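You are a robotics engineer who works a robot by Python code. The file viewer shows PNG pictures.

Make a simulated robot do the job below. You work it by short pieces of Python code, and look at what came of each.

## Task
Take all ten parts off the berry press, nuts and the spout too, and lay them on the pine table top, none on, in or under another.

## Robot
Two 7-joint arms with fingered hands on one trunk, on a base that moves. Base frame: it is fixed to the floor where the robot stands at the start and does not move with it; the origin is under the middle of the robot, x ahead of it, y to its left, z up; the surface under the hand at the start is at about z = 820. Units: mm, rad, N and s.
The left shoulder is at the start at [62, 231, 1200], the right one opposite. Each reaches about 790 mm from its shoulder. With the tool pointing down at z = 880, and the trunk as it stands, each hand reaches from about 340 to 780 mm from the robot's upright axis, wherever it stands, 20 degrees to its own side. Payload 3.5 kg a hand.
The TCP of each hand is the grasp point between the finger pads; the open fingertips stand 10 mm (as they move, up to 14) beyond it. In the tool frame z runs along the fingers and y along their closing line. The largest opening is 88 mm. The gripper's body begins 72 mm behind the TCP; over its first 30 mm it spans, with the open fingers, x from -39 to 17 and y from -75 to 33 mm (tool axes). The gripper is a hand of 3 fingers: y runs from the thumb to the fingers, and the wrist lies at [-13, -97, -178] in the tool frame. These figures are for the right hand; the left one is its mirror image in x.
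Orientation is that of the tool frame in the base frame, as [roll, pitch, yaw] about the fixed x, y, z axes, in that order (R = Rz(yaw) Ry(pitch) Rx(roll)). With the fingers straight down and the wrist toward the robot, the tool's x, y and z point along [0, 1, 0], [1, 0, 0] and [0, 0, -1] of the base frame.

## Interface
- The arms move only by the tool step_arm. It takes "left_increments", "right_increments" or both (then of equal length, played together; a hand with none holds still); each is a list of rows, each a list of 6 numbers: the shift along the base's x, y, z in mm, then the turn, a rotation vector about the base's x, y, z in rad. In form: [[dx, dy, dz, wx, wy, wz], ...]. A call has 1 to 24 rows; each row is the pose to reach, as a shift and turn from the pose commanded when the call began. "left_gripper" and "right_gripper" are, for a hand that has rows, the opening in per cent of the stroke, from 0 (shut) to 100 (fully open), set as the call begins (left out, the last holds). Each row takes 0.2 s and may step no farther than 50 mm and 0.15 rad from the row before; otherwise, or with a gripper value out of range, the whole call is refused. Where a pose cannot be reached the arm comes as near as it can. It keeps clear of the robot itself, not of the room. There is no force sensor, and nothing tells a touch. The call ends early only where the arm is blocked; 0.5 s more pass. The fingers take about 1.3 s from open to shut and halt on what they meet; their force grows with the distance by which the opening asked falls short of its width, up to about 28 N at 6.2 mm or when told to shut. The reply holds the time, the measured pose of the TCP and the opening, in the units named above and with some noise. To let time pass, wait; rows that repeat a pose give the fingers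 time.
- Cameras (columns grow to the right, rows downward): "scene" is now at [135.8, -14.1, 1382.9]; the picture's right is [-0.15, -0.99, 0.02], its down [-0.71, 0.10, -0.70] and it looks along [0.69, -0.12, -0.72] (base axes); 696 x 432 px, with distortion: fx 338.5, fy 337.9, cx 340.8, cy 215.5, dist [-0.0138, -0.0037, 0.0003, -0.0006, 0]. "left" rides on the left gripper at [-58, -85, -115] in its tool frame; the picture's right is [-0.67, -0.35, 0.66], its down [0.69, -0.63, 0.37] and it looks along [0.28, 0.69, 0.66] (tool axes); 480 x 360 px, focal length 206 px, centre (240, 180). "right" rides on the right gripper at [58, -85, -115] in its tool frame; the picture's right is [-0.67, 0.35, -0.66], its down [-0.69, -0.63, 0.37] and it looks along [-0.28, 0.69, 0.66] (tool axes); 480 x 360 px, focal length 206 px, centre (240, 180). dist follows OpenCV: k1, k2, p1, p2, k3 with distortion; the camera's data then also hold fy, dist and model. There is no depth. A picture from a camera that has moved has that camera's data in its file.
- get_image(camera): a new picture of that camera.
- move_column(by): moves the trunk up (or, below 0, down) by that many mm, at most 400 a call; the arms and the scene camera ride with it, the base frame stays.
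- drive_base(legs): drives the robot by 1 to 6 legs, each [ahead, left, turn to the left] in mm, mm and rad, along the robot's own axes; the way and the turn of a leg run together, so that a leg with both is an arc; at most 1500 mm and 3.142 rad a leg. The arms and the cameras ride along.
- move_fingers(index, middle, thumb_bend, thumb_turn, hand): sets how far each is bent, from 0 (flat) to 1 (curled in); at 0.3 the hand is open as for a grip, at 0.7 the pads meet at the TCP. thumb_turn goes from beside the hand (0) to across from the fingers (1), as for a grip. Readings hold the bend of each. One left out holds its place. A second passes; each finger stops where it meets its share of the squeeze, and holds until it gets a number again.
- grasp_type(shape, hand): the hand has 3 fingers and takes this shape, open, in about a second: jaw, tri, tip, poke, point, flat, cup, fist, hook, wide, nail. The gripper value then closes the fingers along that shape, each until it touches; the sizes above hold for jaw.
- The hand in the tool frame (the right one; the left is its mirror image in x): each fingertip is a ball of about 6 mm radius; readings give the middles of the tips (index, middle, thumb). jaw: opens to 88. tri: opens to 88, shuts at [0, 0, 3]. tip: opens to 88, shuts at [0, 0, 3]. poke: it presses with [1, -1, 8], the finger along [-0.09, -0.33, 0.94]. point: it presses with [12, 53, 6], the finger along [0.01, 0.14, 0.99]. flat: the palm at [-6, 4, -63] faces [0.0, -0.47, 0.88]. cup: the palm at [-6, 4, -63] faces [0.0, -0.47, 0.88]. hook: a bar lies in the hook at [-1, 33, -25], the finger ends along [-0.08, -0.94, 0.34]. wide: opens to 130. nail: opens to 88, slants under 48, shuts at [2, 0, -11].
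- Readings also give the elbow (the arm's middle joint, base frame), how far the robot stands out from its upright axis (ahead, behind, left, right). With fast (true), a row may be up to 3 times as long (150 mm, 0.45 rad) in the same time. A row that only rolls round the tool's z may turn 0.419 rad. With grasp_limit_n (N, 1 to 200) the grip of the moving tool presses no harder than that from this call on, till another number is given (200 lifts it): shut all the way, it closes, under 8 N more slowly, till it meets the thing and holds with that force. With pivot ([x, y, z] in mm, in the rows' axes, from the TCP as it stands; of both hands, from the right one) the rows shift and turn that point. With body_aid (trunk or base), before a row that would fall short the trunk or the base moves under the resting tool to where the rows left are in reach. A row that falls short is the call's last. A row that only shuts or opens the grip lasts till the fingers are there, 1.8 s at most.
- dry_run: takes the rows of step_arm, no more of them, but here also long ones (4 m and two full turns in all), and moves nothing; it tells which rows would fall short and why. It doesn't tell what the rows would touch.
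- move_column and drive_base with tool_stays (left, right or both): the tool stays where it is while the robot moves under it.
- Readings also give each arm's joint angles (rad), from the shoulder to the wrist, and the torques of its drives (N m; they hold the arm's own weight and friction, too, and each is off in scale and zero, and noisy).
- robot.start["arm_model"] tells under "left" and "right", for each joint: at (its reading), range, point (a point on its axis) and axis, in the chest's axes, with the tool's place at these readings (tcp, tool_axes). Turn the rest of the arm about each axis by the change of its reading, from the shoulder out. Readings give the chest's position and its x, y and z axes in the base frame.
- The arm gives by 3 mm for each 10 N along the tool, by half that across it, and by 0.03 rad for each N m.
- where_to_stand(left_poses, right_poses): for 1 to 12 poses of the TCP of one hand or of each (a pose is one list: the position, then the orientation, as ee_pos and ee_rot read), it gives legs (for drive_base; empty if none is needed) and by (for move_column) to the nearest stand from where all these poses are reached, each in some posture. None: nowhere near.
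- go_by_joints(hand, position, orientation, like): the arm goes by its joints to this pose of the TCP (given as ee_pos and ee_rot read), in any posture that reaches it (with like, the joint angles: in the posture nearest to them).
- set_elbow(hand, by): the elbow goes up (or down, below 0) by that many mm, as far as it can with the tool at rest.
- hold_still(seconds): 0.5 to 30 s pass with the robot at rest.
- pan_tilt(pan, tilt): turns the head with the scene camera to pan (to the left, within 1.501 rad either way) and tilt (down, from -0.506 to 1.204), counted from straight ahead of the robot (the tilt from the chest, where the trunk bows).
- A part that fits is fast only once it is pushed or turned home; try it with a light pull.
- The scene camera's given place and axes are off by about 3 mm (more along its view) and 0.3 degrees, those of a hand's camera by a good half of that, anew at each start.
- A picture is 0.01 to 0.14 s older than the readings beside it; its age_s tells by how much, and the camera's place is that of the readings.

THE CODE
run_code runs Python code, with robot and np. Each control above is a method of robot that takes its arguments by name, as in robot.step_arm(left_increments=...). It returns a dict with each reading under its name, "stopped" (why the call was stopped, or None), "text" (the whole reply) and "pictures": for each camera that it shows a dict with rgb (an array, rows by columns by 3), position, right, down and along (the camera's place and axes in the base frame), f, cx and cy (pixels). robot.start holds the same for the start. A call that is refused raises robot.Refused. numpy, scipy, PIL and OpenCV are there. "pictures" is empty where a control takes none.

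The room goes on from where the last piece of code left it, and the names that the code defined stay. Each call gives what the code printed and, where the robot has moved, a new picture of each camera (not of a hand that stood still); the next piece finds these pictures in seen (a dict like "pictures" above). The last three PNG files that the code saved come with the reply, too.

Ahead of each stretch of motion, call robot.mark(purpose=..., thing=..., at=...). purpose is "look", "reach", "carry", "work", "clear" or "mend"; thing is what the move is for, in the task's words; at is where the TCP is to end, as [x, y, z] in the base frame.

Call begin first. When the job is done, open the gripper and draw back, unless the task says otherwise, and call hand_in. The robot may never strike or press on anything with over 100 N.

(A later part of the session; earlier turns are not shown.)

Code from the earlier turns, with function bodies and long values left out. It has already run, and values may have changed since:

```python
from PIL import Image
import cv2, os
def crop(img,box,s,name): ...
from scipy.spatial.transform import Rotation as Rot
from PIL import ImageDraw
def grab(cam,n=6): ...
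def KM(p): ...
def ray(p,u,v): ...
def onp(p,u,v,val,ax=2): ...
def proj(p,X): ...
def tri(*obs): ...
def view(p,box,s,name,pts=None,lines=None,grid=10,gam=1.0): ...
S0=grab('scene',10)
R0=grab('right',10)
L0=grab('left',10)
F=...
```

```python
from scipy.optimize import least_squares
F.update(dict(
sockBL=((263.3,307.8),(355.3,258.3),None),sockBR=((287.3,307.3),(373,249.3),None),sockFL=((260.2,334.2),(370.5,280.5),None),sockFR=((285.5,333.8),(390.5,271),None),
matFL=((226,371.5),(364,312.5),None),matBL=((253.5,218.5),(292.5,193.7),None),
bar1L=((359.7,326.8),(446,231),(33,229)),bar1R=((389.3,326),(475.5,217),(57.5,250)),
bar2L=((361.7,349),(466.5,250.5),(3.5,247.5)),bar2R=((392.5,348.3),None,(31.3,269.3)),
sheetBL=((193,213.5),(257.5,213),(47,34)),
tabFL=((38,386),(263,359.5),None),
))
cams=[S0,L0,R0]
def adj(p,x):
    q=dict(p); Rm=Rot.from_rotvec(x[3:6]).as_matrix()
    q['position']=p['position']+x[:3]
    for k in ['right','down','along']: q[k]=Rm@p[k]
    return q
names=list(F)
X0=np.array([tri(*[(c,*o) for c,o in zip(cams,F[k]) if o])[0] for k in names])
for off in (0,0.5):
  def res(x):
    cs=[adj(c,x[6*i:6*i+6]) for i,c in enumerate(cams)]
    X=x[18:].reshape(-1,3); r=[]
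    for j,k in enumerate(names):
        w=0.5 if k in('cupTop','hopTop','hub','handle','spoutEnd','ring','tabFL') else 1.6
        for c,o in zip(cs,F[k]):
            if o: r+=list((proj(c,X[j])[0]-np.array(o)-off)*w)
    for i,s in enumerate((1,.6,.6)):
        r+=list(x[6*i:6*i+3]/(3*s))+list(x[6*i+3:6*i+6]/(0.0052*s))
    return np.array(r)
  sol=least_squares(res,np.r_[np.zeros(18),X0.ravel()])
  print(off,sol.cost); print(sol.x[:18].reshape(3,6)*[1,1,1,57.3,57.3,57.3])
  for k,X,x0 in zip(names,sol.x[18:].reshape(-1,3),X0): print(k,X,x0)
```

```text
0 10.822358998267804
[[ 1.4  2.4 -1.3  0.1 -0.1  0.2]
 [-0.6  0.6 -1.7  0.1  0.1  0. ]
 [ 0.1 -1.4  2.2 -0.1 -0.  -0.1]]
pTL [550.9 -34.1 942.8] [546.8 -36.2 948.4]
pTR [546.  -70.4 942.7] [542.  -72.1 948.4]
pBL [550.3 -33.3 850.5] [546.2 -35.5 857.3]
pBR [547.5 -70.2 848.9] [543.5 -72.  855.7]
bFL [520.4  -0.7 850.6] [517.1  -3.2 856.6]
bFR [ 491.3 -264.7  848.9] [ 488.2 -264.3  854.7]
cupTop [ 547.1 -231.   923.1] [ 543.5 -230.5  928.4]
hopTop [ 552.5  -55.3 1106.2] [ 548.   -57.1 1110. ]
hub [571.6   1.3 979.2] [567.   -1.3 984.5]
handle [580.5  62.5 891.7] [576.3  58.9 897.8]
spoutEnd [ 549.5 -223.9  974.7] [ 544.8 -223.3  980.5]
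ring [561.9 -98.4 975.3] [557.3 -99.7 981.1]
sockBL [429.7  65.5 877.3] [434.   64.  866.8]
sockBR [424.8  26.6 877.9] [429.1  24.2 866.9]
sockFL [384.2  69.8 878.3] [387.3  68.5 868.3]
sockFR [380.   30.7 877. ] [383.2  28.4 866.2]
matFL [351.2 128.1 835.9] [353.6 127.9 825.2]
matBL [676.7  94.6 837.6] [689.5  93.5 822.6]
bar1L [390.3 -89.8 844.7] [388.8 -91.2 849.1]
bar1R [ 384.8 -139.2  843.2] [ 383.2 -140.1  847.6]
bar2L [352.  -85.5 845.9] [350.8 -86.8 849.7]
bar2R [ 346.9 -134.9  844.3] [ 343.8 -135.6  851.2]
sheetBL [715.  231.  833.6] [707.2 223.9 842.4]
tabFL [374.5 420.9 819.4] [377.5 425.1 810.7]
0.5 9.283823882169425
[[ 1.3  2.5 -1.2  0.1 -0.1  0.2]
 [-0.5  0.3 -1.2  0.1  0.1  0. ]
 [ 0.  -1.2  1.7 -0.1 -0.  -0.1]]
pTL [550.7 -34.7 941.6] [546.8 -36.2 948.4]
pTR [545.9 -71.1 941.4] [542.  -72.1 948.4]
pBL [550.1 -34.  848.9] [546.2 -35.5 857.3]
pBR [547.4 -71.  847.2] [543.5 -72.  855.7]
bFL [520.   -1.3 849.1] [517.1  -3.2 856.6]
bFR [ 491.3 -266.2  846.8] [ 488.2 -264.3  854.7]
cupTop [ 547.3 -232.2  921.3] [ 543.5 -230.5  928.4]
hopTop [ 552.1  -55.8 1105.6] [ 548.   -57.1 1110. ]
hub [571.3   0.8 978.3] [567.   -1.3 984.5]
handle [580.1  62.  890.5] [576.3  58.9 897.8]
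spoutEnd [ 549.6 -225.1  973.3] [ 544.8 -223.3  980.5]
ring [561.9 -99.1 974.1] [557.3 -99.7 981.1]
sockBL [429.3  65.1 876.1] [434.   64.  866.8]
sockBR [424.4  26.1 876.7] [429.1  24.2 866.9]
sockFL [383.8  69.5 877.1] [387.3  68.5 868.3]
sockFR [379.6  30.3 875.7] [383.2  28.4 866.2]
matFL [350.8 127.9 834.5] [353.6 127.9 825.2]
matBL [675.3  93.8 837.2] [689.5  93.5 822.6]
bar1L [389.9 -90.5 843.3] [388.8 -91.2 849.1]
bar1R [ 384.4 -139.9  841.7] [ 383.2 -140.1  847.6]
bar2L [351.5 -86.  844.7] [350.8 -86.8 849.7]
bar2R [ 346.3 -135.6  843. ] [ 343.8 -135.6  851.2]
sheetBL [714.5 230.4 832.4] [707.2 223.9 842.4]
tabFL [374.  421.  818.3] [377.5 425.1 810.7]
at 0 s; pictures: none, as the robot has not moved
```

```python
CAL=sol.x[:18].reshape(3,6).copy()
# camera corrections expressed in each camera's own axes
def toloc(p,x):
    _,_,R=KM(p); return np.r_[R@x[:3],R@x[3:]]
CL={'scene':toloc(S0,CAL[0]),'left':toloc(L0,CAL[1]),'right':toloc(R0,CAL[2])}
def cal(p,cam):
    _,_,R=KM(p); x=CL[cam]; q=adj(p,np.r_[R.T@x[:3],R.T@x[3:]]); q['cx']=p['cx']-.5; q['cy']=p['cy']-.5; return q
S=cal(S0,'scene');L=cal(L0,'left');Rr=cal(R0,'right')
def ortho(p,z,xr,yr,s,name,pts=None,circ=None):
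    xs=np.arange(xr[1],xr[0],-1/s); ys=np.arange(yr[1],yr[0],-1/s)
    Y,X=np.meshgrid(ys,xs); W=np.c_[X.ravel(),Y.ravel(),np.full(X.size,z)]
    uv=proj(p,W).astype(np.float32).reshape(*X.shape,2)
    im=Image.fromarray(cv2.remap(p['rgb'],uv[...,0],uv[...,1],cv2.INTER_CUBIC)); d=ImageDraw.Draw(im)
    for x in range(int(xr[0]//50+1)*50,int(xr[1]),50):
        v=(xr[1]-x)*s; d.line([(0,v),(im.width,v)],fill=(0,0,255) if x%100==0 else (120,120,255)); d.text((2,v),str(x),fill=(255,255,255))
    for y in range(int(yr[0]//50+1)*50,int(yr[1]),50):
        u=(yr[1]-y)*s; d.line([(u,0),(u,im.height)],fill=(0,0,255) if y%100==0 else (120,120,255)); d.text((u+2,2),str(y),fill=(255,255,255))
    im.save(name)
ortho(S,820,(230,980),(-650,480),1.2,'a.png')
for n,(u,v),z in [('mFL',(226,371.5),835),('mFR',(628.5,356.5),835),('mBR',(540,214.7),835),('mBL',(253.5,218.5),835),('bFL',(301.3,268),848),('bFR',(439,265),848),('bBL',(303,226.3),848),('tBR',(507,162.3),820),('tB2',(378,162.5),820),('tBL',(163,165),820),('tFR',(631,364),820)]:
    print(n,onp(S,u,v,z))
print('sheet TR',tri((S,378.5,73.5),(L,302,38),(Rr,255,101)))
view(L,(150,20,400,230),5,'b.png');view(Rr,(30,0,280,200),5,'c.png')
```

```text
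mFL [350.6 127.8 835. ]
mFR [ 277.6 -518.9  835. ]
mBR [ 601.4 -553.   835. ]
mBL [677.6  94.6 835. ]
bFL [520.2  -1.5 848. ]
bFR [ 490.1 -265.4  848. ]
bBL [627.2 -12.5 848. ]
tBR [ 816.6 -589.9  820. ]
tB2 [ 861.5 -232.7  820. ]
tBL [926.7 343.4 820. ]
tFR [ 269.6 -527.9  820. ]
sheet TR (array([ 827.2, -202.7, 1077.1]), array([4.2, 0.2, 4.2]))
at 0 s; pictures: a.png, b.png, c.png
```

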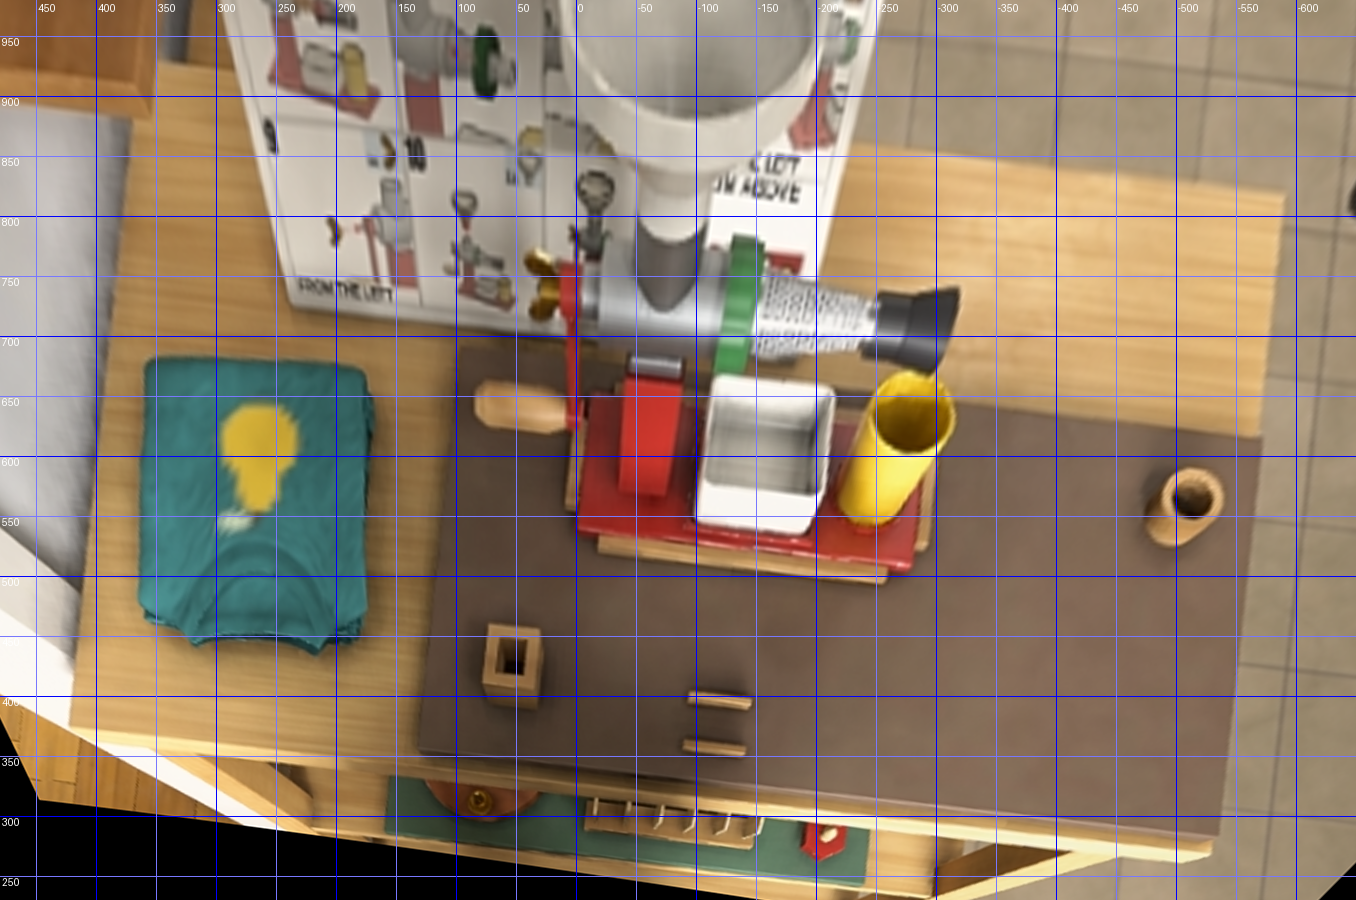

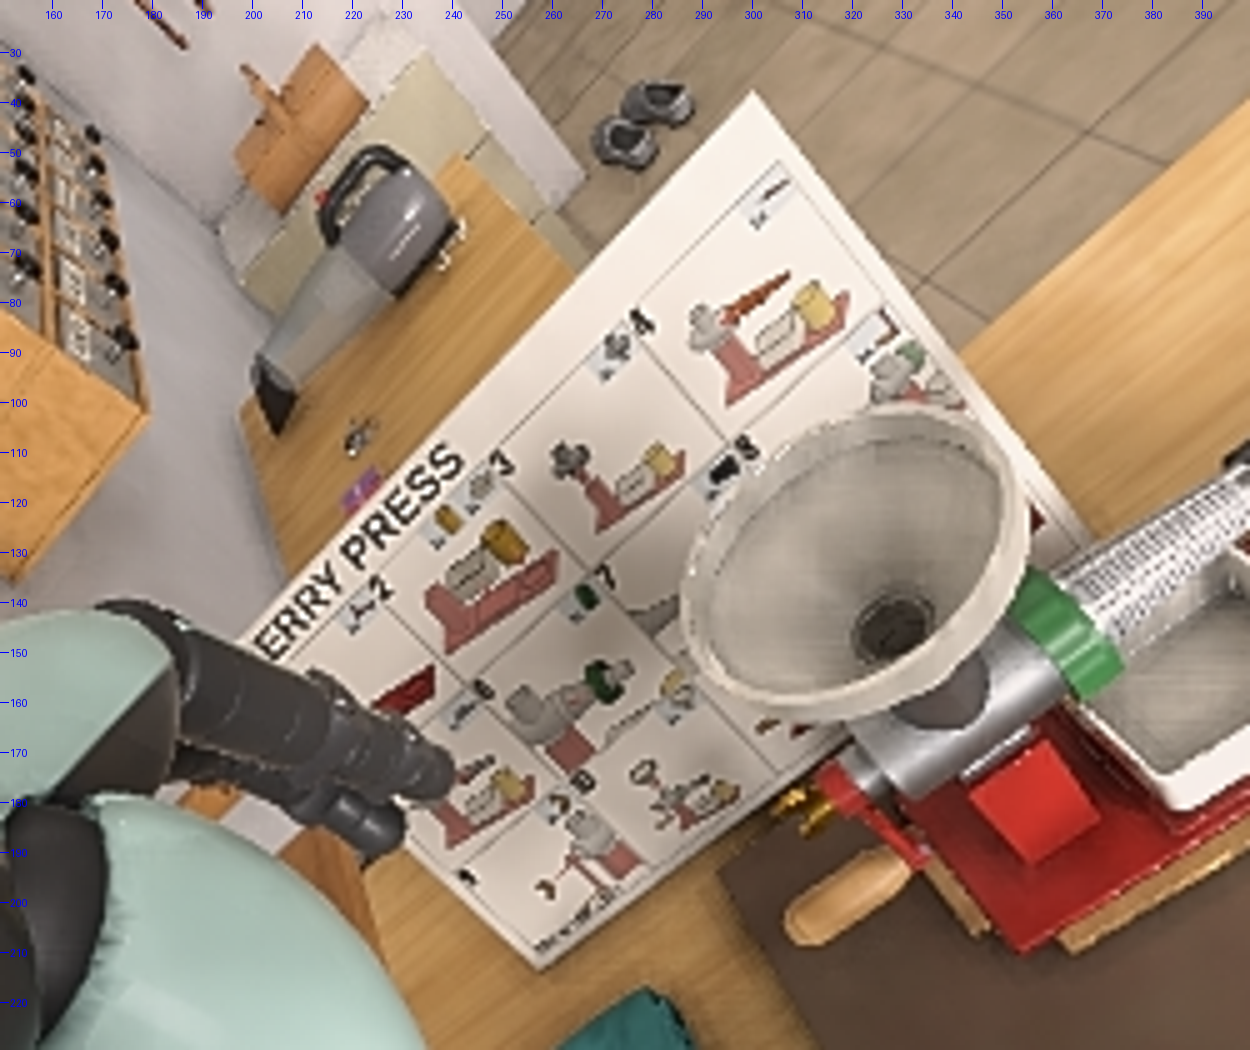

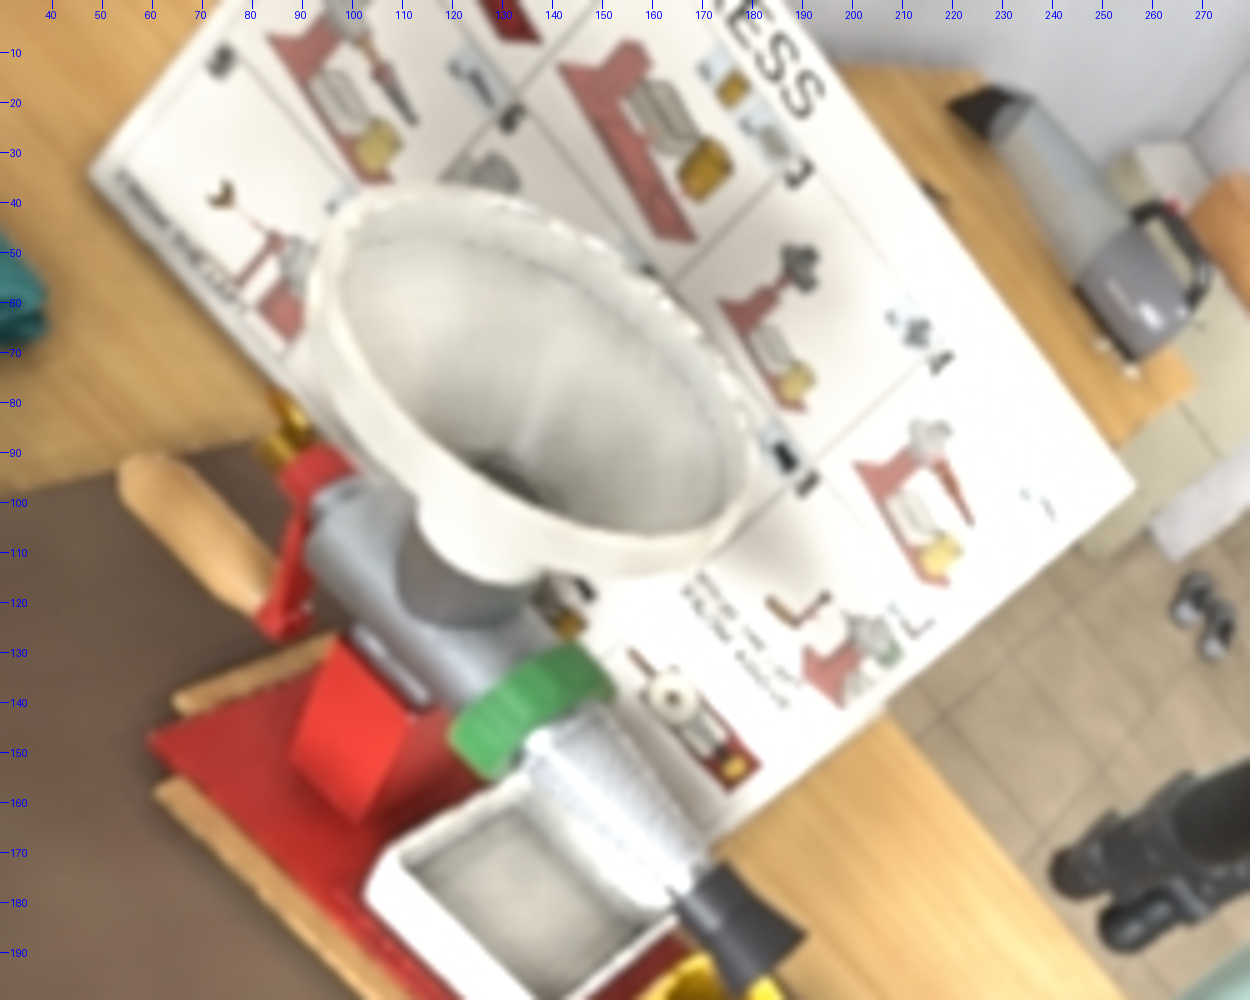

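```python
YAW=np.radians(-6.4); RT=Rot.from_euler('z',YAW).as_matrix(); OT=np.array([566.,-54.7,0])
def W(d,a=None,z=None):
    q=np.array([d,a,z],float) if a is not None else np.array(d,float)
    return q@RT.T+OT
def T(X): return (np.array(X,float)-OT)@RT
for k,X in zip(names,sol.x[18:].reshape(-1,3)): print(k,T(X))
ZA=976.
th=np.linspace(0,2*np.pi,49)
def ringA(a,r,d=0,z=None): 
    z=ZA if z is None else z
    return W(np.c_[d+r*np.cos(th),np.full(49,a),z+r*np.sin(th)])
def ringZ(d,a,z,r): return W(np.c_[d+r*np.cos(th),a+r*np.sin(th),np.full(49,z)])
def rect(d0,d1,a0,a1,z): return W([[d0,a0,z],[d1,a0,z],[d1,a1,z],[d0,a1,z],[d0,a0,z]])
def onT(p,u,v,val,ax=0):
    o,r=ray(p,u,v); o=T(o); r=r@RT; return o+r*(val-o[ax])/r[ax]
for n,(u,v) in dict(wingTip=(277,196),wingTip2=(279,208),nutEnd=(281.5,201.5),hubL=(289.3,201),hubR=(296.5,201),bodyL=(303.3,201),neckL=(313.5,185),neckR=(336.5,185),ringL=(346,201),ringR=(356.5,201),ringTop=(350,183.7),scrTip=(394,199.5),spL=(397,199.8),spMid=(408,199.5),spR=(422,199),handleEnd=(258.7,233.5),handleR=(294,233),armR=(299.5,233),hopL=(286,146),hopR=(362.5,143)).items(): print(n,onT(S,u,v,0))
lines=[ringA(a,r) for a,r in [(40,22),(-36,28),(-53,28),(-55,18),(-117,11),(-122,14),(-140,14),(-166,19),(52,10),(63,10)]]
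lines+=[ringZ(0,0,1092,55),ringZ(0,0,1076,55),ringZ(0,0,1020,18.5),ringZ(0,-178,921,27),ringZ(0,-178,848,27),rect(-47,47,-128,-40,890),rect(-47,47,-128,-40,848)]
view(S,(250,110,450,280),7,'a.png',lines=lines);view(L,(280,80,480,220),7,'b.png',lines=lines);view(Rr,(45,30,205,245),6,'c.png',lines=lines)
```

```text
pTL [-17.4  18.1 941.6]
pTR [-18.2 -18.5 941.4]
pBL [-18.1  18.8 848.9]
pBR [-16.7 -18.3 847.2]
bFL [-51.6  48.  849.1]
bFR [ -50.6 -218.5  846.8]
cupTop [   1.2 -178.5  921.3]
hopTop [ -13.7   -2.6 1105.6]
hub [ -0.9  55.7 978.3]
handle [  1.  117.6 890.5]
spoutEnd [   2.7 -171.1  973.3]
ring [  0.8 -44.6 974.1]
sockBL [-149.2  103.8  876.1]
sockBR [-149.7   64.5  876.7]
sockFL [-194.9  103.1  877.1]
sockFR [-194.7   63.7  875.7]
matFL [-234.2  157.5  834.5]
matBL [ 92.1 159.8 837.2]
bar1L [-171.   -55.2  843.3]
bar1R [-170.9 -104.9  841.7]
bar2L [-209.7  -55.1  844.7]
bar2R [-209.3 -104.9  843. ]
sheetBL [115.8 299.9 832.4]
tabFL [-243.8  451.3  818.3]
wingTip [  0.   81.9 987.8]
wingTip2 [  0.   81.8 958.8]
nutEnd [ -0.   75.7 974.6]
hubL [  0.   62.1 975.5]
hubR [  0.   49.6 975.3]
bodyL [  0.   37.8 975. ]
neckL [   0.    18.5 1011.4]
neckR [   0.   -19.9 1010.7]
ringL [  0.  -36.8 973.4]
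ringR [  0.  -55.3 973. ]
ringTop [   0.   -42.4 1013.1]
scrTip [   0.  -121.4  975.3]
spL [   0.  -126.8  974.4]
spMid [  -0.  -146.3  974.8]
spR [   0.  -171.2  975.5]
handleEnd [  0.  128.2 891.4]
handleR [  0.   61.  890.9]
armR [  0.   50.5 890.6]
hopL [   0.    56.4 1089.2]
hopR [   0.   -58.5 1093.2]
at 0 s; pictures: a.png, b.png, c.png
```

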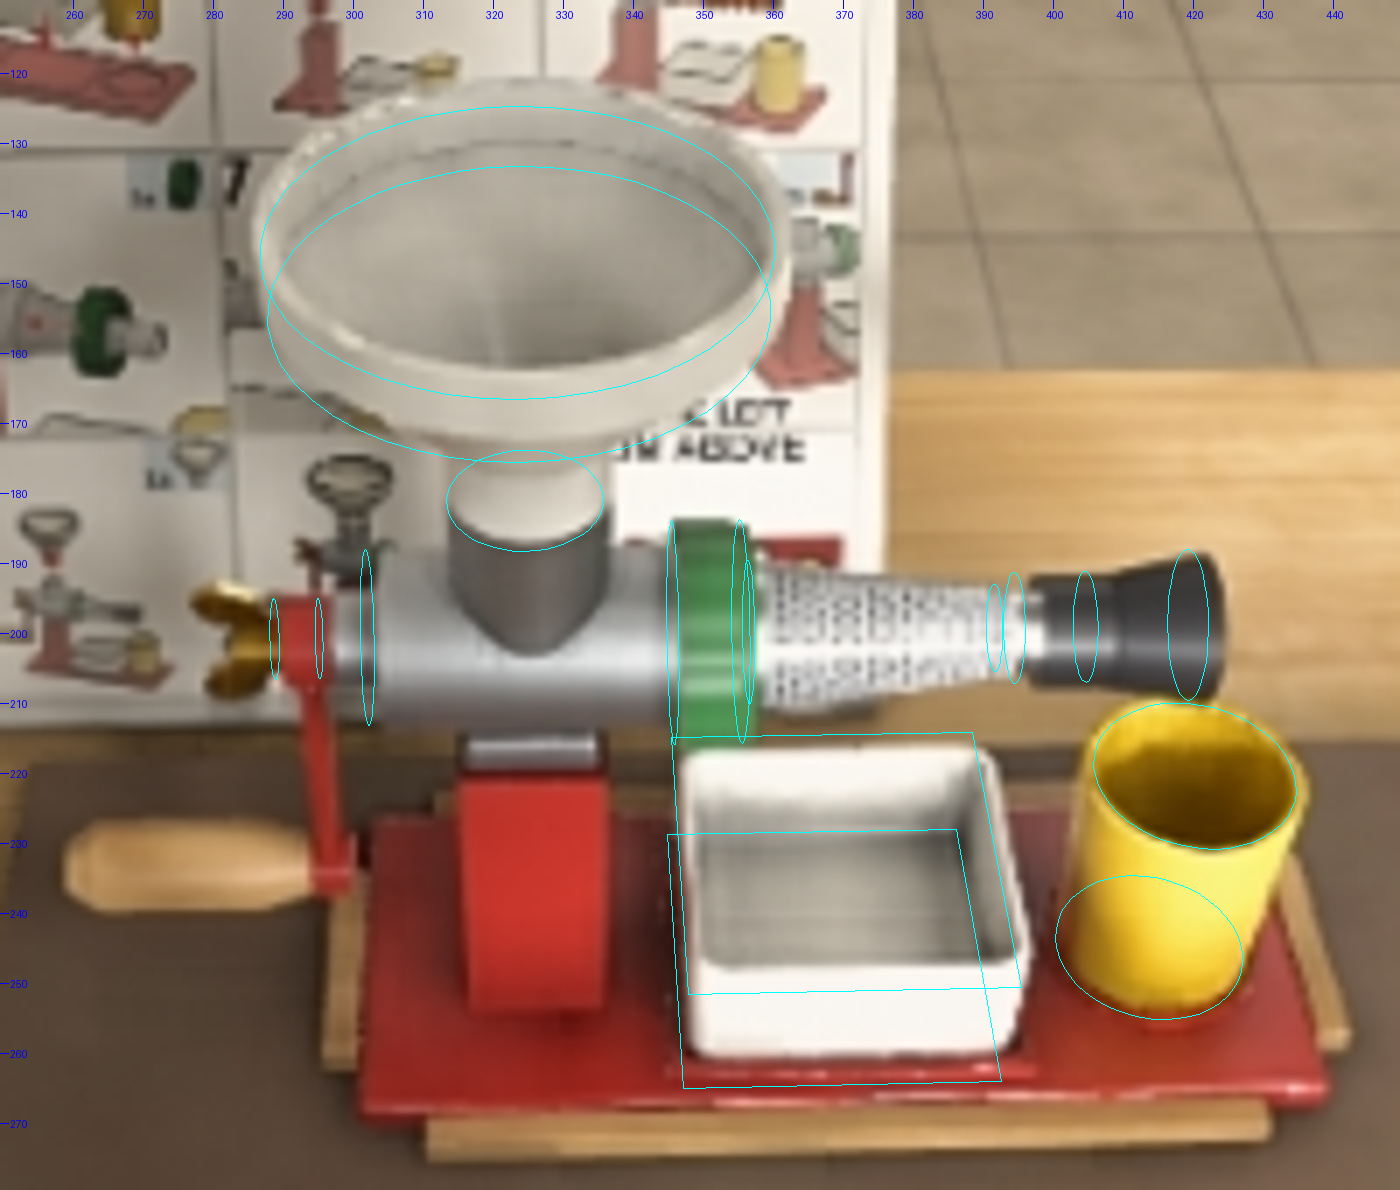

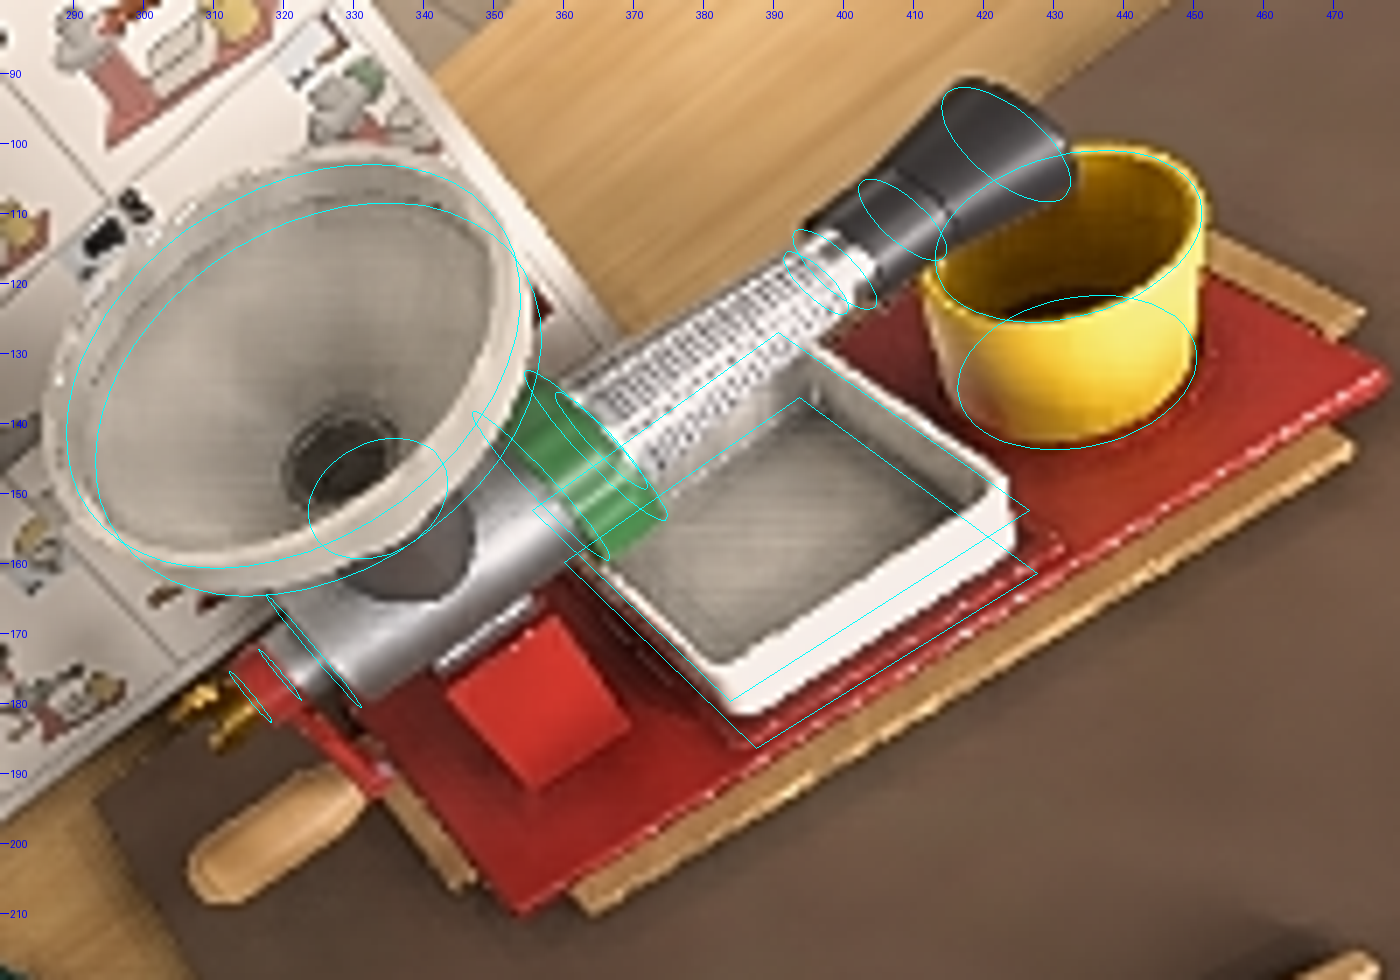

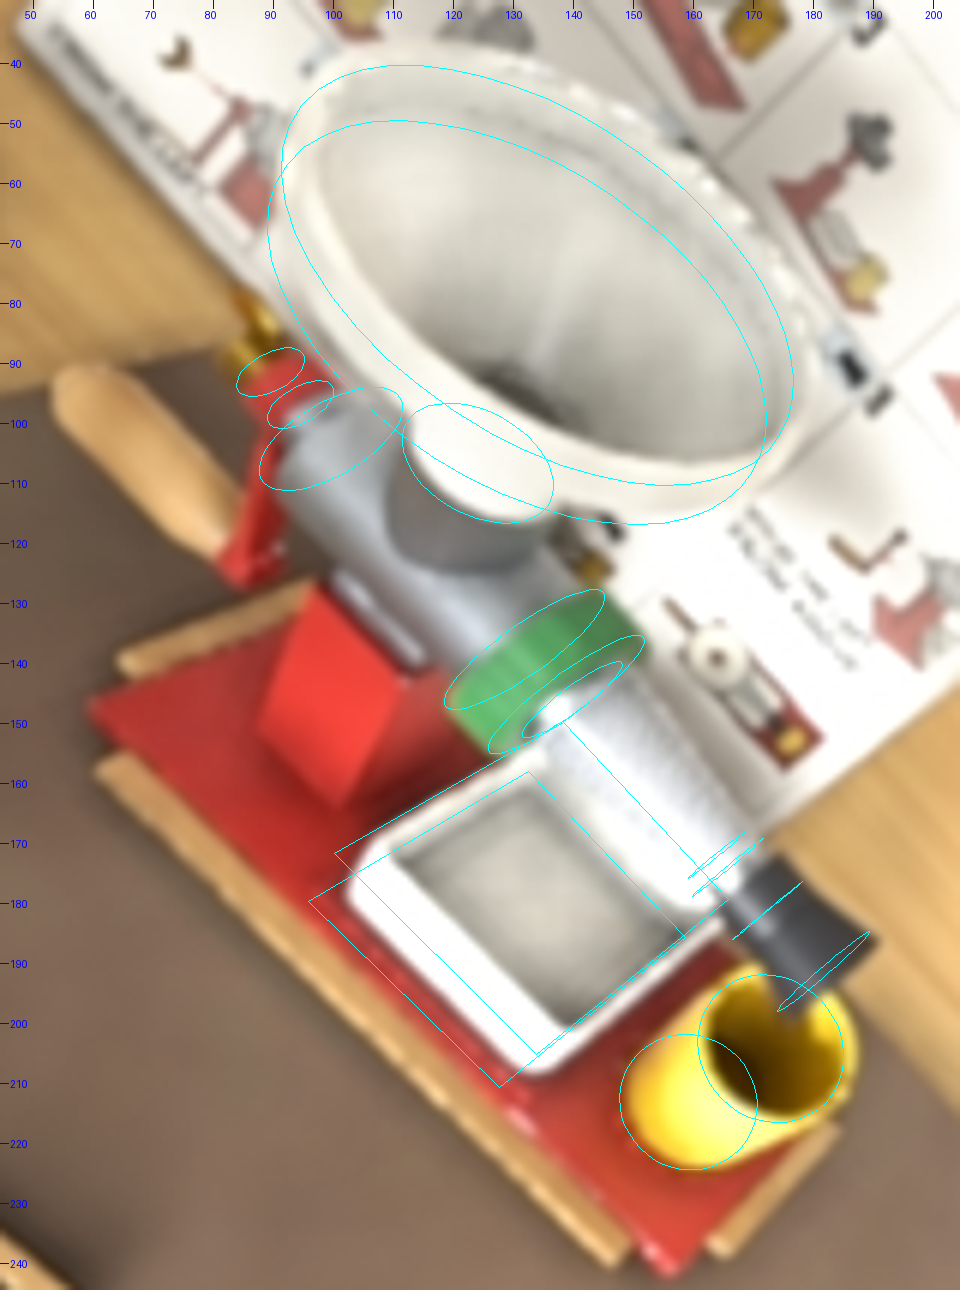

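```python
ZA=975.
def Rtool(z,y):
    # z,y given in the table frame -> base-frame rotation matrix
    z=np.array(z,float);z/=np.linalg.norm(z);y=np.array(y,float);y=y-z*(y@z);y/=np.linalg.norm(y)
    return RT@np.c_[np.cross(y,z),y,z]
def rpy(R): return Rot.from_matrix(R).as_euler('xyz')
def pose6(p,R): return [float(v) for v in list(p)+list(rpy(R))]
def tilt(t,az=0):
    t=np.radians(t);az=np.radians(az);h=np.array([np.cos(az),np.sin(az),0])
    return Rtool(h*np.sin(t)+[0,0,-np.cos(t)],h*np.cos(t)+[0,0,np.sin(t)])
for d,a,t in [(140,-200,0),(140,-430,0),(250,-200,0),(250,-430,0),(250,-200,40),(250,-430,40)]:
    r=robot.where_to_stand(right_poses=[pose6(W(d,a,860),tilt(t))])
    print(d,a,t,W(d,a,860),r['text'])
r=robot.dry_run(right_increments=[list(W(250,-430,860)-np.array(robot.start['right_ee_pos']))+[0,0,0]])
print(r)
for u,v in [(424,342),(436,338),(440,333),(479,312),(430,355)]: print([T(onp(L,u,v,z)) for z in (0,150,300)], onp(L,u,v,200))
```

```text
140 -200 0 [ 682.8 -269.1  860. ] legs: [[75.0, 0.0, 0.0]]
by: 0.0
140 -430 0 [ 657.2 -497.6  860. ] legs: [[75.0, 0.0, 0.0]]
by: -100.0
250 -200 0 [ 792.1 -281.3  860. ] legs: [[75.0, 0.0, 0.0]]
by: -200.0
250 -430 0 [ 766.5 -509.9  860. ] legs: [[0.0, -225.0, 0.0], [0.0, 0.0, 0.262]]
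by: -200.0
250 -200 40 [ 792.1 -281.3  860. ] legs: []
by: -200.0
250 -430 40 [ 766.5 -509.9  860. ] legs: [[75.0, 0.0, 0.0]]
by: -200.0
{'stopped': None, 'text': 'right hand would fall short: row 1 (row 1: joint 7 at its end (1 is at the shoulder); short by 197.0 mm and 0.0 rad; the last pose is in reach with the trunk moved by -250.0 mm; with body_aid the robot looks for a place from which the rows are in reach)\nright fingertips at the last pose, as now bent (base frame): [[815.0, -504.0, 858.0], [816.0, -518.0, 857.0], [716.0, -509.0, 859.0]]', 'right hand would fall short': 'row 1 (row 1: joint 7 at its end (1 is at the shoulder); short by 197.0 mm and 0.0 rad; the last pose is in reach with the trunk moved by -250.0 mm; with body_aid the robot looks for a place from which the rows are in reach)', 'right fingertips at the last pose, as now bent (base frame)': [[815.0, -504.0, 858.0], [816.0, -518.0, 857.0], [716.0, -509.0, 859.0]], 'pictures': {}}
[array([-375.3,  209. ,    0. ]), array([-361.9,  188.3,  150. ]), array([-348.6,  167.5,  300. ])] [231.  165.3 200. ]
[array([-374.8,  158.7,    0. ]), array([-361.5,  143.4,  150. ]), array([-348.2,  128. ,  300. ])] [226.6 122.5 200. ]
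[array([-364.2,  133.3,    0. ]), array([-352. ,  120.7,  150. ]), array([-339.9,  108.2,  300. ])] [233.2  99.9 200. ]
[array([-341.6,  -35.6,    0. ]), array([-331.9,  -29.8,  150. ]), array([-322.2,  -24. ,  300. ])] [236.2 -45.8 200. ]
[array([-417.7,  219.7,    0. ]), array([-399.7,  197.8,  150. ]), array([-381.7,  175.8,  300. ])] [196.  178.5 200. ]
at 0 s; pictures: scene
```

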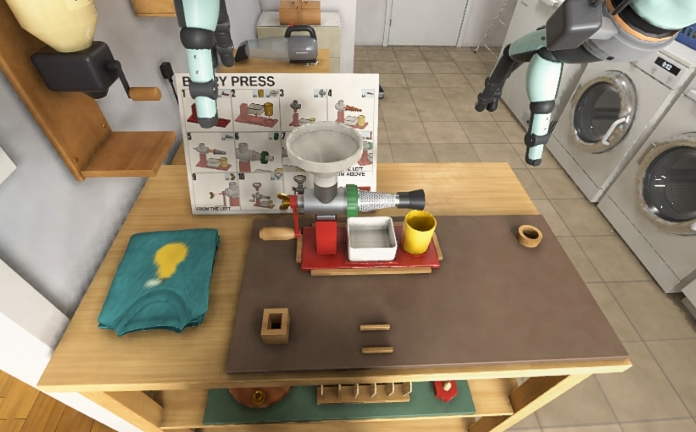

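```python
AM=robot.start['arm_model']
class Arm:
    def __init__(s,h):
        m=AM[h]; s.q0=np.array(m['at']); s.rng=np.array(m['range']); s.P=np.array(m['point']); s.A=np.array(m['axis']); s.A/=np.linalg.norm(s.A,axis=1)[:,None]
        s.tcp=np.array(m['tcp']); R=np.array(m['tool_axes']).T; u,_,vt=np.linalg.svd(R); s.R=u@vt
    def fk(s,q):
        R=np.eye(3);t=np.zeros(3);Ps=[];As=[]
        for i in range(7):
            p=R@s.P[i]+t;a=R@s.A[i];Ps.append(p);As.append(a)
            Q=cv2.Rodrigues(a*(q[i]-s.q0[i]))[0]; R=Q@R; t=Q@(t-p)+p
        return R@s.tcp+t,R@s.R,np.array(Ps),np.array(As)
    def ik(s,p,R,q,it=60,mid=0.0):
        q=np.array(q,float)
        for k in range(it):
            t,Rr,Ps,As=s.fk(q); e=np.r_[(p-t)/200,cv2.Rodrigues(R@Rr.T)[0].ravel()]
            if np.linalg.norm(e)<1e-3 and (k>3 or not mid): break
            J=np.r_[np.cross(As,t-Ps).T/200,As.T]
            m=np.minimum(q-s.rng[:,0],s.rng[:,1]-q); w=np.clip(m/0.3,0.03,1)
            Jw=J*w; Ji=w[:,None]*(Jw.T@np.linalg.inv(Jw@Jw.T+1e-4*np.eye(6)))
            dq=Ji@e
            if mid:
                g=(s.rng.mean(1)-q)/(s.rng[:,1]-s.rng[:,0])*np.clip(1-m/0.8,0,1)*mid; dq+=g-np.linalg.pinv(J)@(J@g)
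            n=np.abs(dq).max(); q=np.clip(q+dq*min(1,0.3/max(n,1e-9)),s.rng[:,0]+.01,s.rng[:,1]-.01)
        t,Rr,Ps,As=s.fk(q)
        return q,np.linalg.norm(p-t),np.linalg.norm(cv2.Rodrigues(R@Rr.T)[0])
ARM={h:Arm(h) for h in('left','right')}
st=dict(robot.start)
def chest(st): 
    R=np.array(st['chest axes']).T; u,_,vt=np.linalg.svd(R); return np.array(st['chest position']),u@vt
def meas(h,s=None):
    s=s or st; return np.array(s[h+'_ee_pos']),Rot.from_euler('xyz',s[h+'_ee_rot']).as_matrix()
c,Rc=chest(st)
for h in ARM:
    t,R,Ps,As=ARM[h].fk(st[h+'_joint angles']); print(h,c+Rc@t,meas(h)[0]); print(c+Ps@Rc.T)
p,R=meas('right'); p2,R2=meas('left')
pts=[p+R@np.array(x) for x in st['right_fingertips']+[[0,0,0],[-13,-97,-178],[58,-85,-115],[-6,4,-63],[-39,-75,-72],[17,-75,-72],[17,33,-72],[-39,33,-72]]]+[p2+R2@np.array(x) for x in st['left_fingertips']]
view(S,(460,0,696,180),5,'a.png',pts=pts); view(S,(160,0,260,140),7,'b.png',pts=pts)
print(T(tri((S,281,195.3),(L,307.3,179.3),(Rr,86.3,80.5))[0]),T(tri((S,282.5,206.5),(L,312,184),(Rr,84,90))[0]))
view(L,(295,165,335,200),25,'c.png',grid=5)
```

```text
left [ 399.6   48.3 1269.3] [ 403.4   46.6 1266.7]
[[  43.2  172.8 1171.1]
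 [  61.8  230.4 1200.7]
 [ 121.1  271.3 1255.2]
 [ 268.   341.1 1392.4]
 [ 293.1  253.7 1423.3]
 [ 302.4   61.  1447. ]
 [ 335.6   61.1 1403.1]]
right [ 407.5 -223.  1206.8] [ 410.5 -223.6 1205. ]
[[  43.3 -173.2 1171.2]
 [  65.3 -234.2 1189.6]
 [ 101.6 -313.3 1213.6]
 [ 205.5 -484.4 1285.8]
 [ 253.3 -412.8 1328.3]
 [ 310.4 -235.7 1384.4]
 [ 343.5 -235.6 1340.6]]
[  3.3  75.7 986.8] [  4.1  76.8 959.7]
at 0 s; pictures: a.png, b.png, c.png
```

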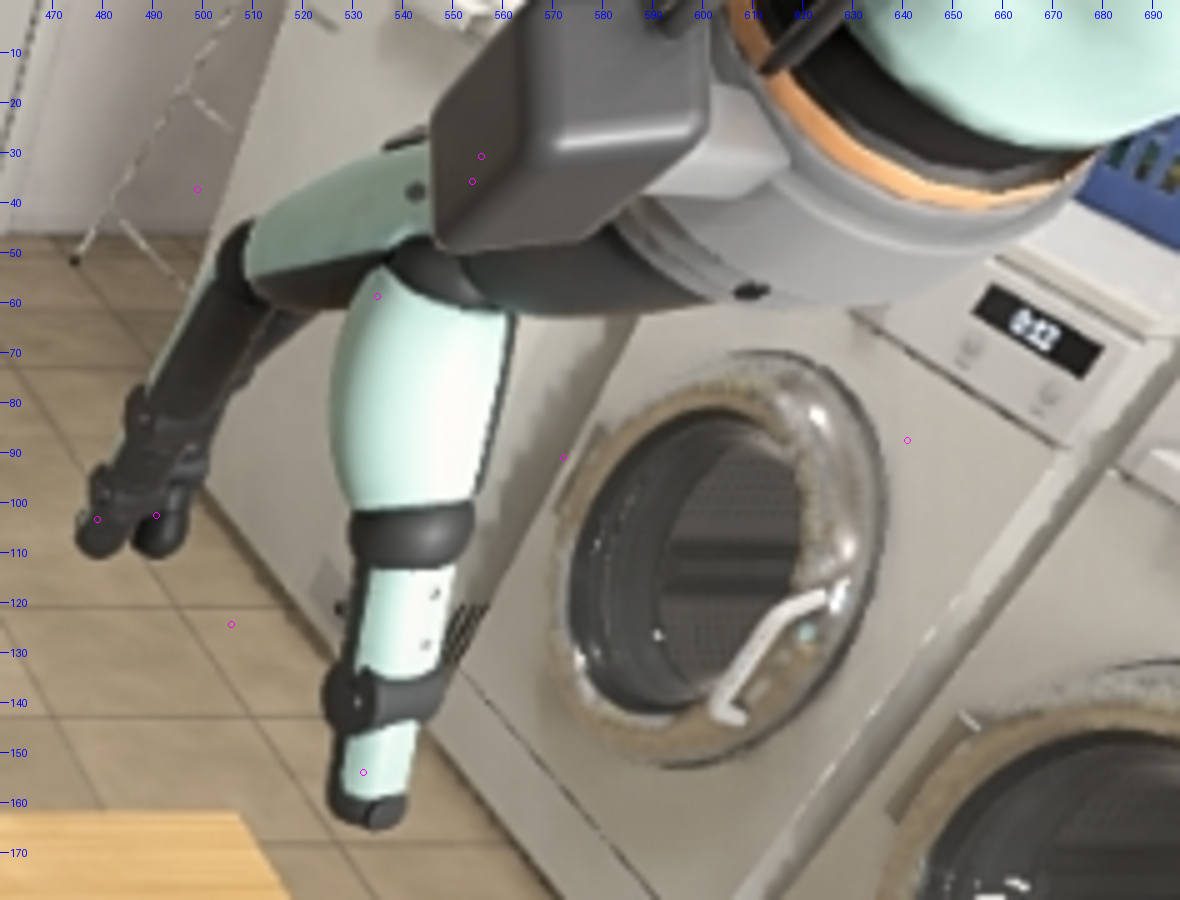

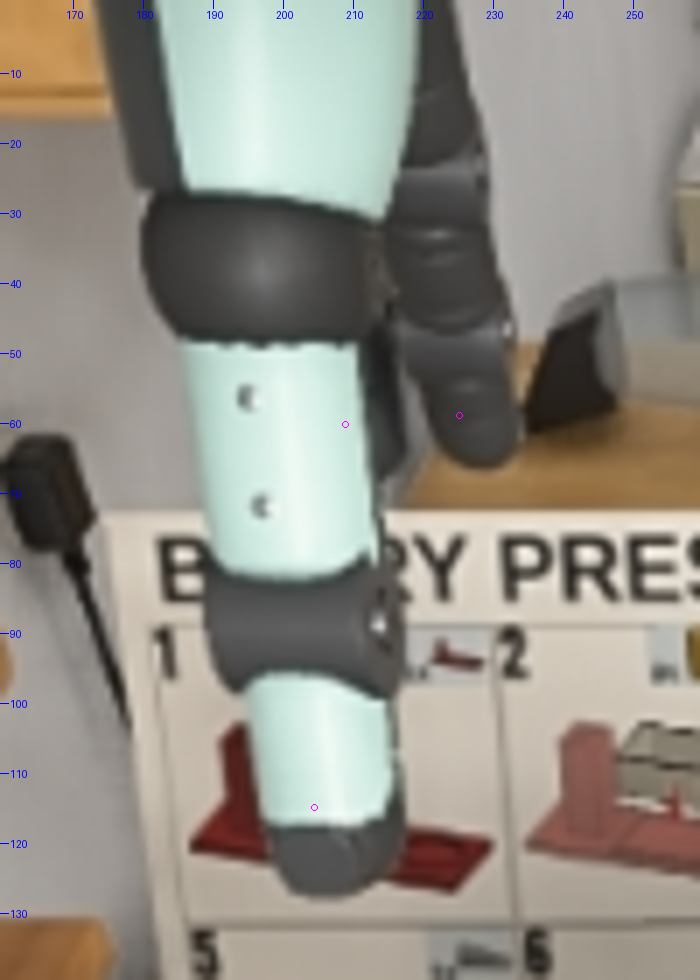

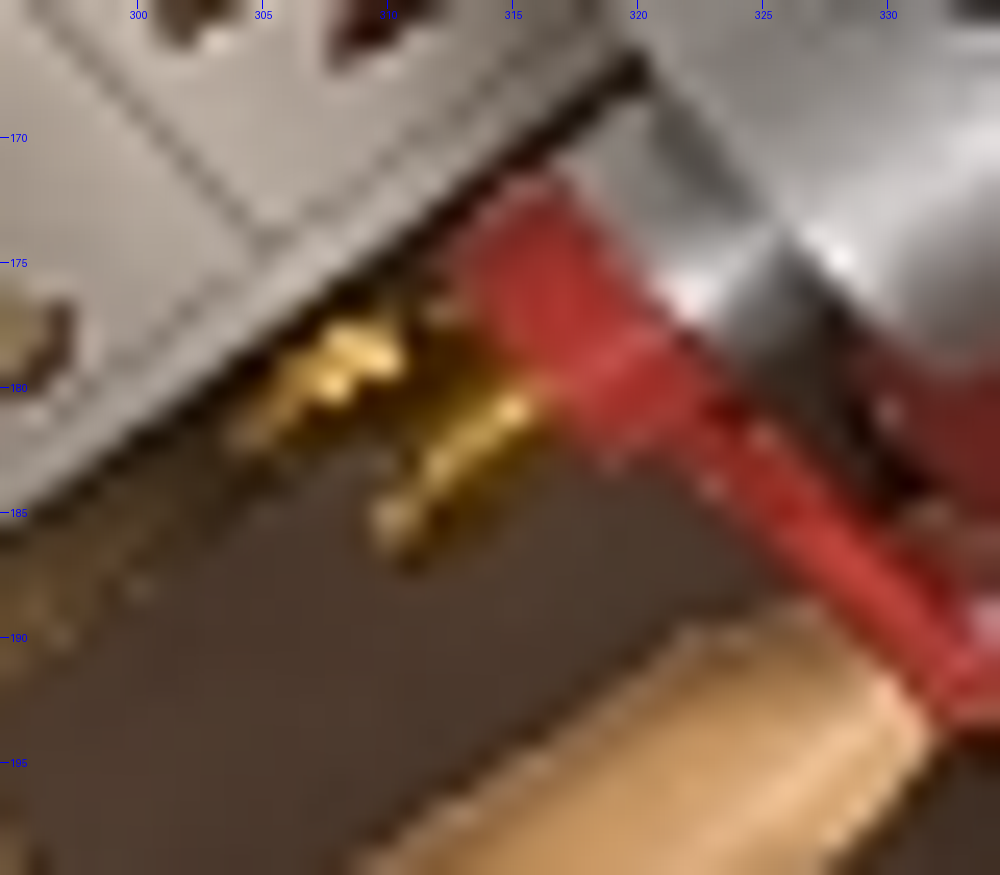

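```python
from scipy.spatial.transform import Slerp
cmd={h:meas(h) for h in ARM}
def rv(R): return Rot.from_matrix(R).as_rotvec()
def Rv(w): return Rot.from_rotvec(w).as_matrix()
def path(h,wps,v=45,w=0.13,blend=25,start=None,v0=0.35,v1=0.25):
    ps=[start or cmd[h]]+list(wps); P=[ps[0][0]];Q=[ps[0][1]]
    for (p0,R0_),(p1,R1) in zip(ps[:-1],ps[1:]):
        ww=rv(R1@R0_.T); n=max(1,int(np.ceil(max(np.linalg.norm(p1-p0)/2,np.linalg.norm(ww)/0.006))))
        for k in range(1,n+1): P.append(p0+(p1-p0)*k/n);Q.append(Rv(ww*k/n)@R0_)
    P=np.array(P);q=Rot.from_matrix(np.array(Q)).as_quat()
    for i in range(1,len(q)):
        if q[i]@q[i-1]<0:q[i]*=-1
    X=np.c_[P,q];N=len(X);m=int(blend/2);Y=X.copy()
    for i in range(N):
        k=min(m,i,N-1-i);Y[i]=X[i-k:i+k+1].mean(0)
    P=Y[:,:3];Rs=Rot.from_quat(Y[:,3:])
    ds=np.maximum(np.linalg.norm(np.diff(P,axis=0),axis=1)/v,(Rs[1:]*Rs[:-1].inv()).magnitude()/w)+1e-9
    s=np.r_[0,np.cumsum(ds)];sm=(s[1:]+s[:-1])/2
    sp=np.minimum(1,np.minimum(np.sqrt(v0**2+0.7*sm),np.sqrt(v1**2+0.5*(s[-1]-sm))))
    t=np.r_[0,np.cumsum(ds/sp)];n=max(1,int(np.ceil(t[-1])));ts=np.linspace(0,t[-1],n+1)[1:]
    sl=Slerp(t,Rs)
    return [(np.array([np.interp(x,t,P[:,j]) for j in range(3)]),sl(min(x,t[-1])).as_matrix()) for x in ts]
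def rows(h,poses,base=None):
    p0,R0_=base or cmd[h]
    return [[float(x) for x in list(p-p0)+list(rv(R@R0_.T))] for p,R in poses]
def upd(r):
    for k,v in r.items():
        if k not in('pictures','text'): st[k]=v
    return r
def ang(R): return np.degrees(np.linalg.norm(rv(R)))
def show(h):
    p,R=meas(h);pc,Rc_=cmd[h]
    print(h,'T',T(p),'err',(p-pc)@RT,'rot err',np.degrees(rv(R@Rc_.T))@RT,'grip',st[h+'_grip_width'],'q',[round(x,2) for x in st[h+'_joint angles']],'elbow',T(st[h+'_elbow']),'t',st['time'])
def play(left=None,right=None,lg=None,rg=None,quiet=False,**kw):
    n=max(len(left or []),len(right or []));ps={}
    for h,x in(('left',left),('right',right)):
        if x: ps[h]=list(x)+[x[-1]]*(n-len(x))
    k=int(np.ceil(n/24));sz=int(np.ceil(n/k))
    for i in range(0,n,sz):
        a=dict(kw)
        for h in ps: a[h+'_increments']=rows(h,ps[h][i:i+sz])
        if i==0:
            if lg is not None:a['left_gripper']=float(lg)
            if rg is not None:a['right_gripper']=float(rg)
        r=upd(robot.step_arm(**a))
        for h in ps: cmd[h]=ps[h][i:i+sz][-1]
        if r['stopped'] or 'short' in r['text']:
            print('!!!',r['text']);
            for h in ps: show(h)
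            raise RuntimeError('stopped')
    if not quiet:
        for h in ps: show(h)
    return r
def dry(h,poses,pr=True):
    if len(poses)>24: poses=[poses[int(round(i))] for i in np.linspace(0,len(poses)-1,24)]
    t=robot.dry_run(**{h+'_increments':rows(h,poses)})['text'].split('\n')[0]
    if pr: print(len(poses),t)
    return t
def sim(h,poses,q=None,ch=None,pr=True):
    c,Rc=ch or chest(st); q=st[h+'_joint angles'] if q is None else q; out=[]
    for p,R in poses:
        q,e,er=ARM[h].ik(Rc.T@(p-c),Rc.T@R,q,mid=0.3); el=T(c+Rc@ARM[h].fk(q)[2][3]); out.append((q,e,er,el))
        if pr: print(T(p),[round(float(x),2) for x in q],round(e,1),round(er,2),el)
    return out
def mark(purpose,thing,at): robot.mark(purpose=purpose,thing=thing,at=[float(x) for x in at])
EA=RT[:,1];ED=RT[:,0];EZ=np.array([0,0,1.])
def RW(phi): # left hand on the wing nut, wrist at phi degrees from the top
    f=np.radians(phi); return Rtool([0,-1,0],[-np.sin(f),0,-np.cos(f)])
pre=path('left',[(W(-40,150,1060),Rv(ED*0.45)@RW(-90)),(W(0,120,ZA),RW(-90))],blend=80)
dry('left',pre)
pp=pre[1::2]+[(W(0,76,ZA),RW(f)) for f in range(-90,91,20)]
dry('left',pp); o=sim('left',pp)
print(robot.where_to_stand(left_poses=[pose6(W(0,76,ZA),RW(f)) for f in range(-90,91,30)])['text'])
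print(robot.where_to_stand(left_poses=[pose6(W(0,76,ZA),RW(f)) for f in range(-120,61,30)])['text'])
```

```text
14 every row is in reach
17 left hand would fall short: row 15, 16, 17 (row 15: joint 5 at its end (1 is at the shoulder); short by 1.0 mm and 0.244 rad; the last pose is in reach with the trunk moved by -200.0 mm; with body_aid the robot looks for a place from which the rows are in reach)
[-151.8   93.3 1233.9] [2.06, 1.06, -1.15, 2.01, 2.14, -1.82, 2.07] 0.0 0.0 [-328.   397.4 1344.6]
[-121.4  108.7 1186.7] [1.72, 1.17, -1.01, 2.08, 1.87, -1.49, 1.94] 0.0 0.0 [-332.4  443.9 1274.6]
[ -91.1  124.1 1139.5] [1.38, 1.21, -0.89, 2.07, 1.66, -1.12, 1.75] 0.0 0.0 [-350.3  474.  1208.3]
[ -60.9  138.9 1092.3] [1.1, 1.17, -0.82, 1.95, 1.62, -0.74, 1.44] 0.0 0.0 [-366.6  484.  1147.1]
[ -33.5  141.2 1044.5] [0.89, 1.02, -0.76, 1.75, 1.88, -0.5, 0.95] 0.0 0.0 [-370.5  469.  1081. ]
[-11.4 128.5 999.2] [0.71, 0.71, -0.54, 1.51, 2.18, -0.59, 0.51] 0.0 0.0 [-374.5  413.6  993.7]
[ -0. 120. 975.] [0.65, 0.5, -0.4, 1.35, 2.28, -0.73, 0.36] 0.0 0.0 [-375.7  367.2  956.6]
[  0.  76. 975.] [0.67, 0.44, -0.45, 1.37, 2.16, -0.63, 0.4] 0.0 0.0 [-368.3  347.5  951.2]
[  0.  76. 975.] [0.82, 0.66, -0.74, 1.45, 2.05, -0.5, 0.97] 0.0 0.0 [-345.6  394.9 1004.7]
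[  0.  76. 975.] [1.01, 0.78, -0.96, 1.46, 2.1, -0.57, 1.43] 0.0 0.0 [-321.1  411.1 1057. ]
[  0.  76. 975.] [1.14, 0.79, -1.06, 1.37, 2.26, -0.81, 1.76] 0.0 0.0 [-301.5  404.8 1087. ]
[  0.  76. 975.] [1.22, 0.73, -1.07, 1.21, 2.45, -1.13, 2.06] 0.1 0.0 [-283.4  384.5 1099.1]
[  0.  76. 975.] [1.27, 0.61, -1.02, 0.96, 2.64, -1.53, 2.37] 0.1 0.0 [-265.1  350.  1099.9]
[  0.  76. 975.] [1.32, 0.39, -0.79, 0.54, 2.74, -2.05, 2.75] 0.1 0.0 [-245.9  287.8 1098.8]
[  0.  76. 975.] [1.44, 0.23, -0.57, 0.09, 2.82, -2.45, 2.99] 13.4 0.11 [-233.5  233.3 1127.5]
[  0.  76. 975.] [1.44, 0.2, -0.42, 0.04, 2.83, -2.61, 2.99] 32.5 0.51 [-233.5  228.8 1127.5]
[  0.  76. 975.] [1.47, 0.17, -0.22, 0.04, 2.85, -2.73, 2.99] 64.7 0.98 [-231.8  222.9 1137.5]
code11:74: UserWarning: Gimbal lock detected. Setting third angle to zero since it is not possible to uniquely determine all angles.
  print(robot.where_to_stand(left_poses=[pose6(W(0,76,ZA),RW(f)) for f in range(-90,91,30)])['text'])
legs: [[75.0, 0.0, 0.0]]
by: -200.0
code11:75: UserWarning: Gimbal lock detected. Setting third angle to zero since it is not possible to uniquely determine all angles.
  print(robot.where_to_stand(left_poses=[pose6(W(0,76,ZA),RW(f)) for f in range(-120,61,30)])['text'])
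legs: [[75.0, 0.0, 0.0]]
by: -200.0
at 0 s; pictures: scene
```

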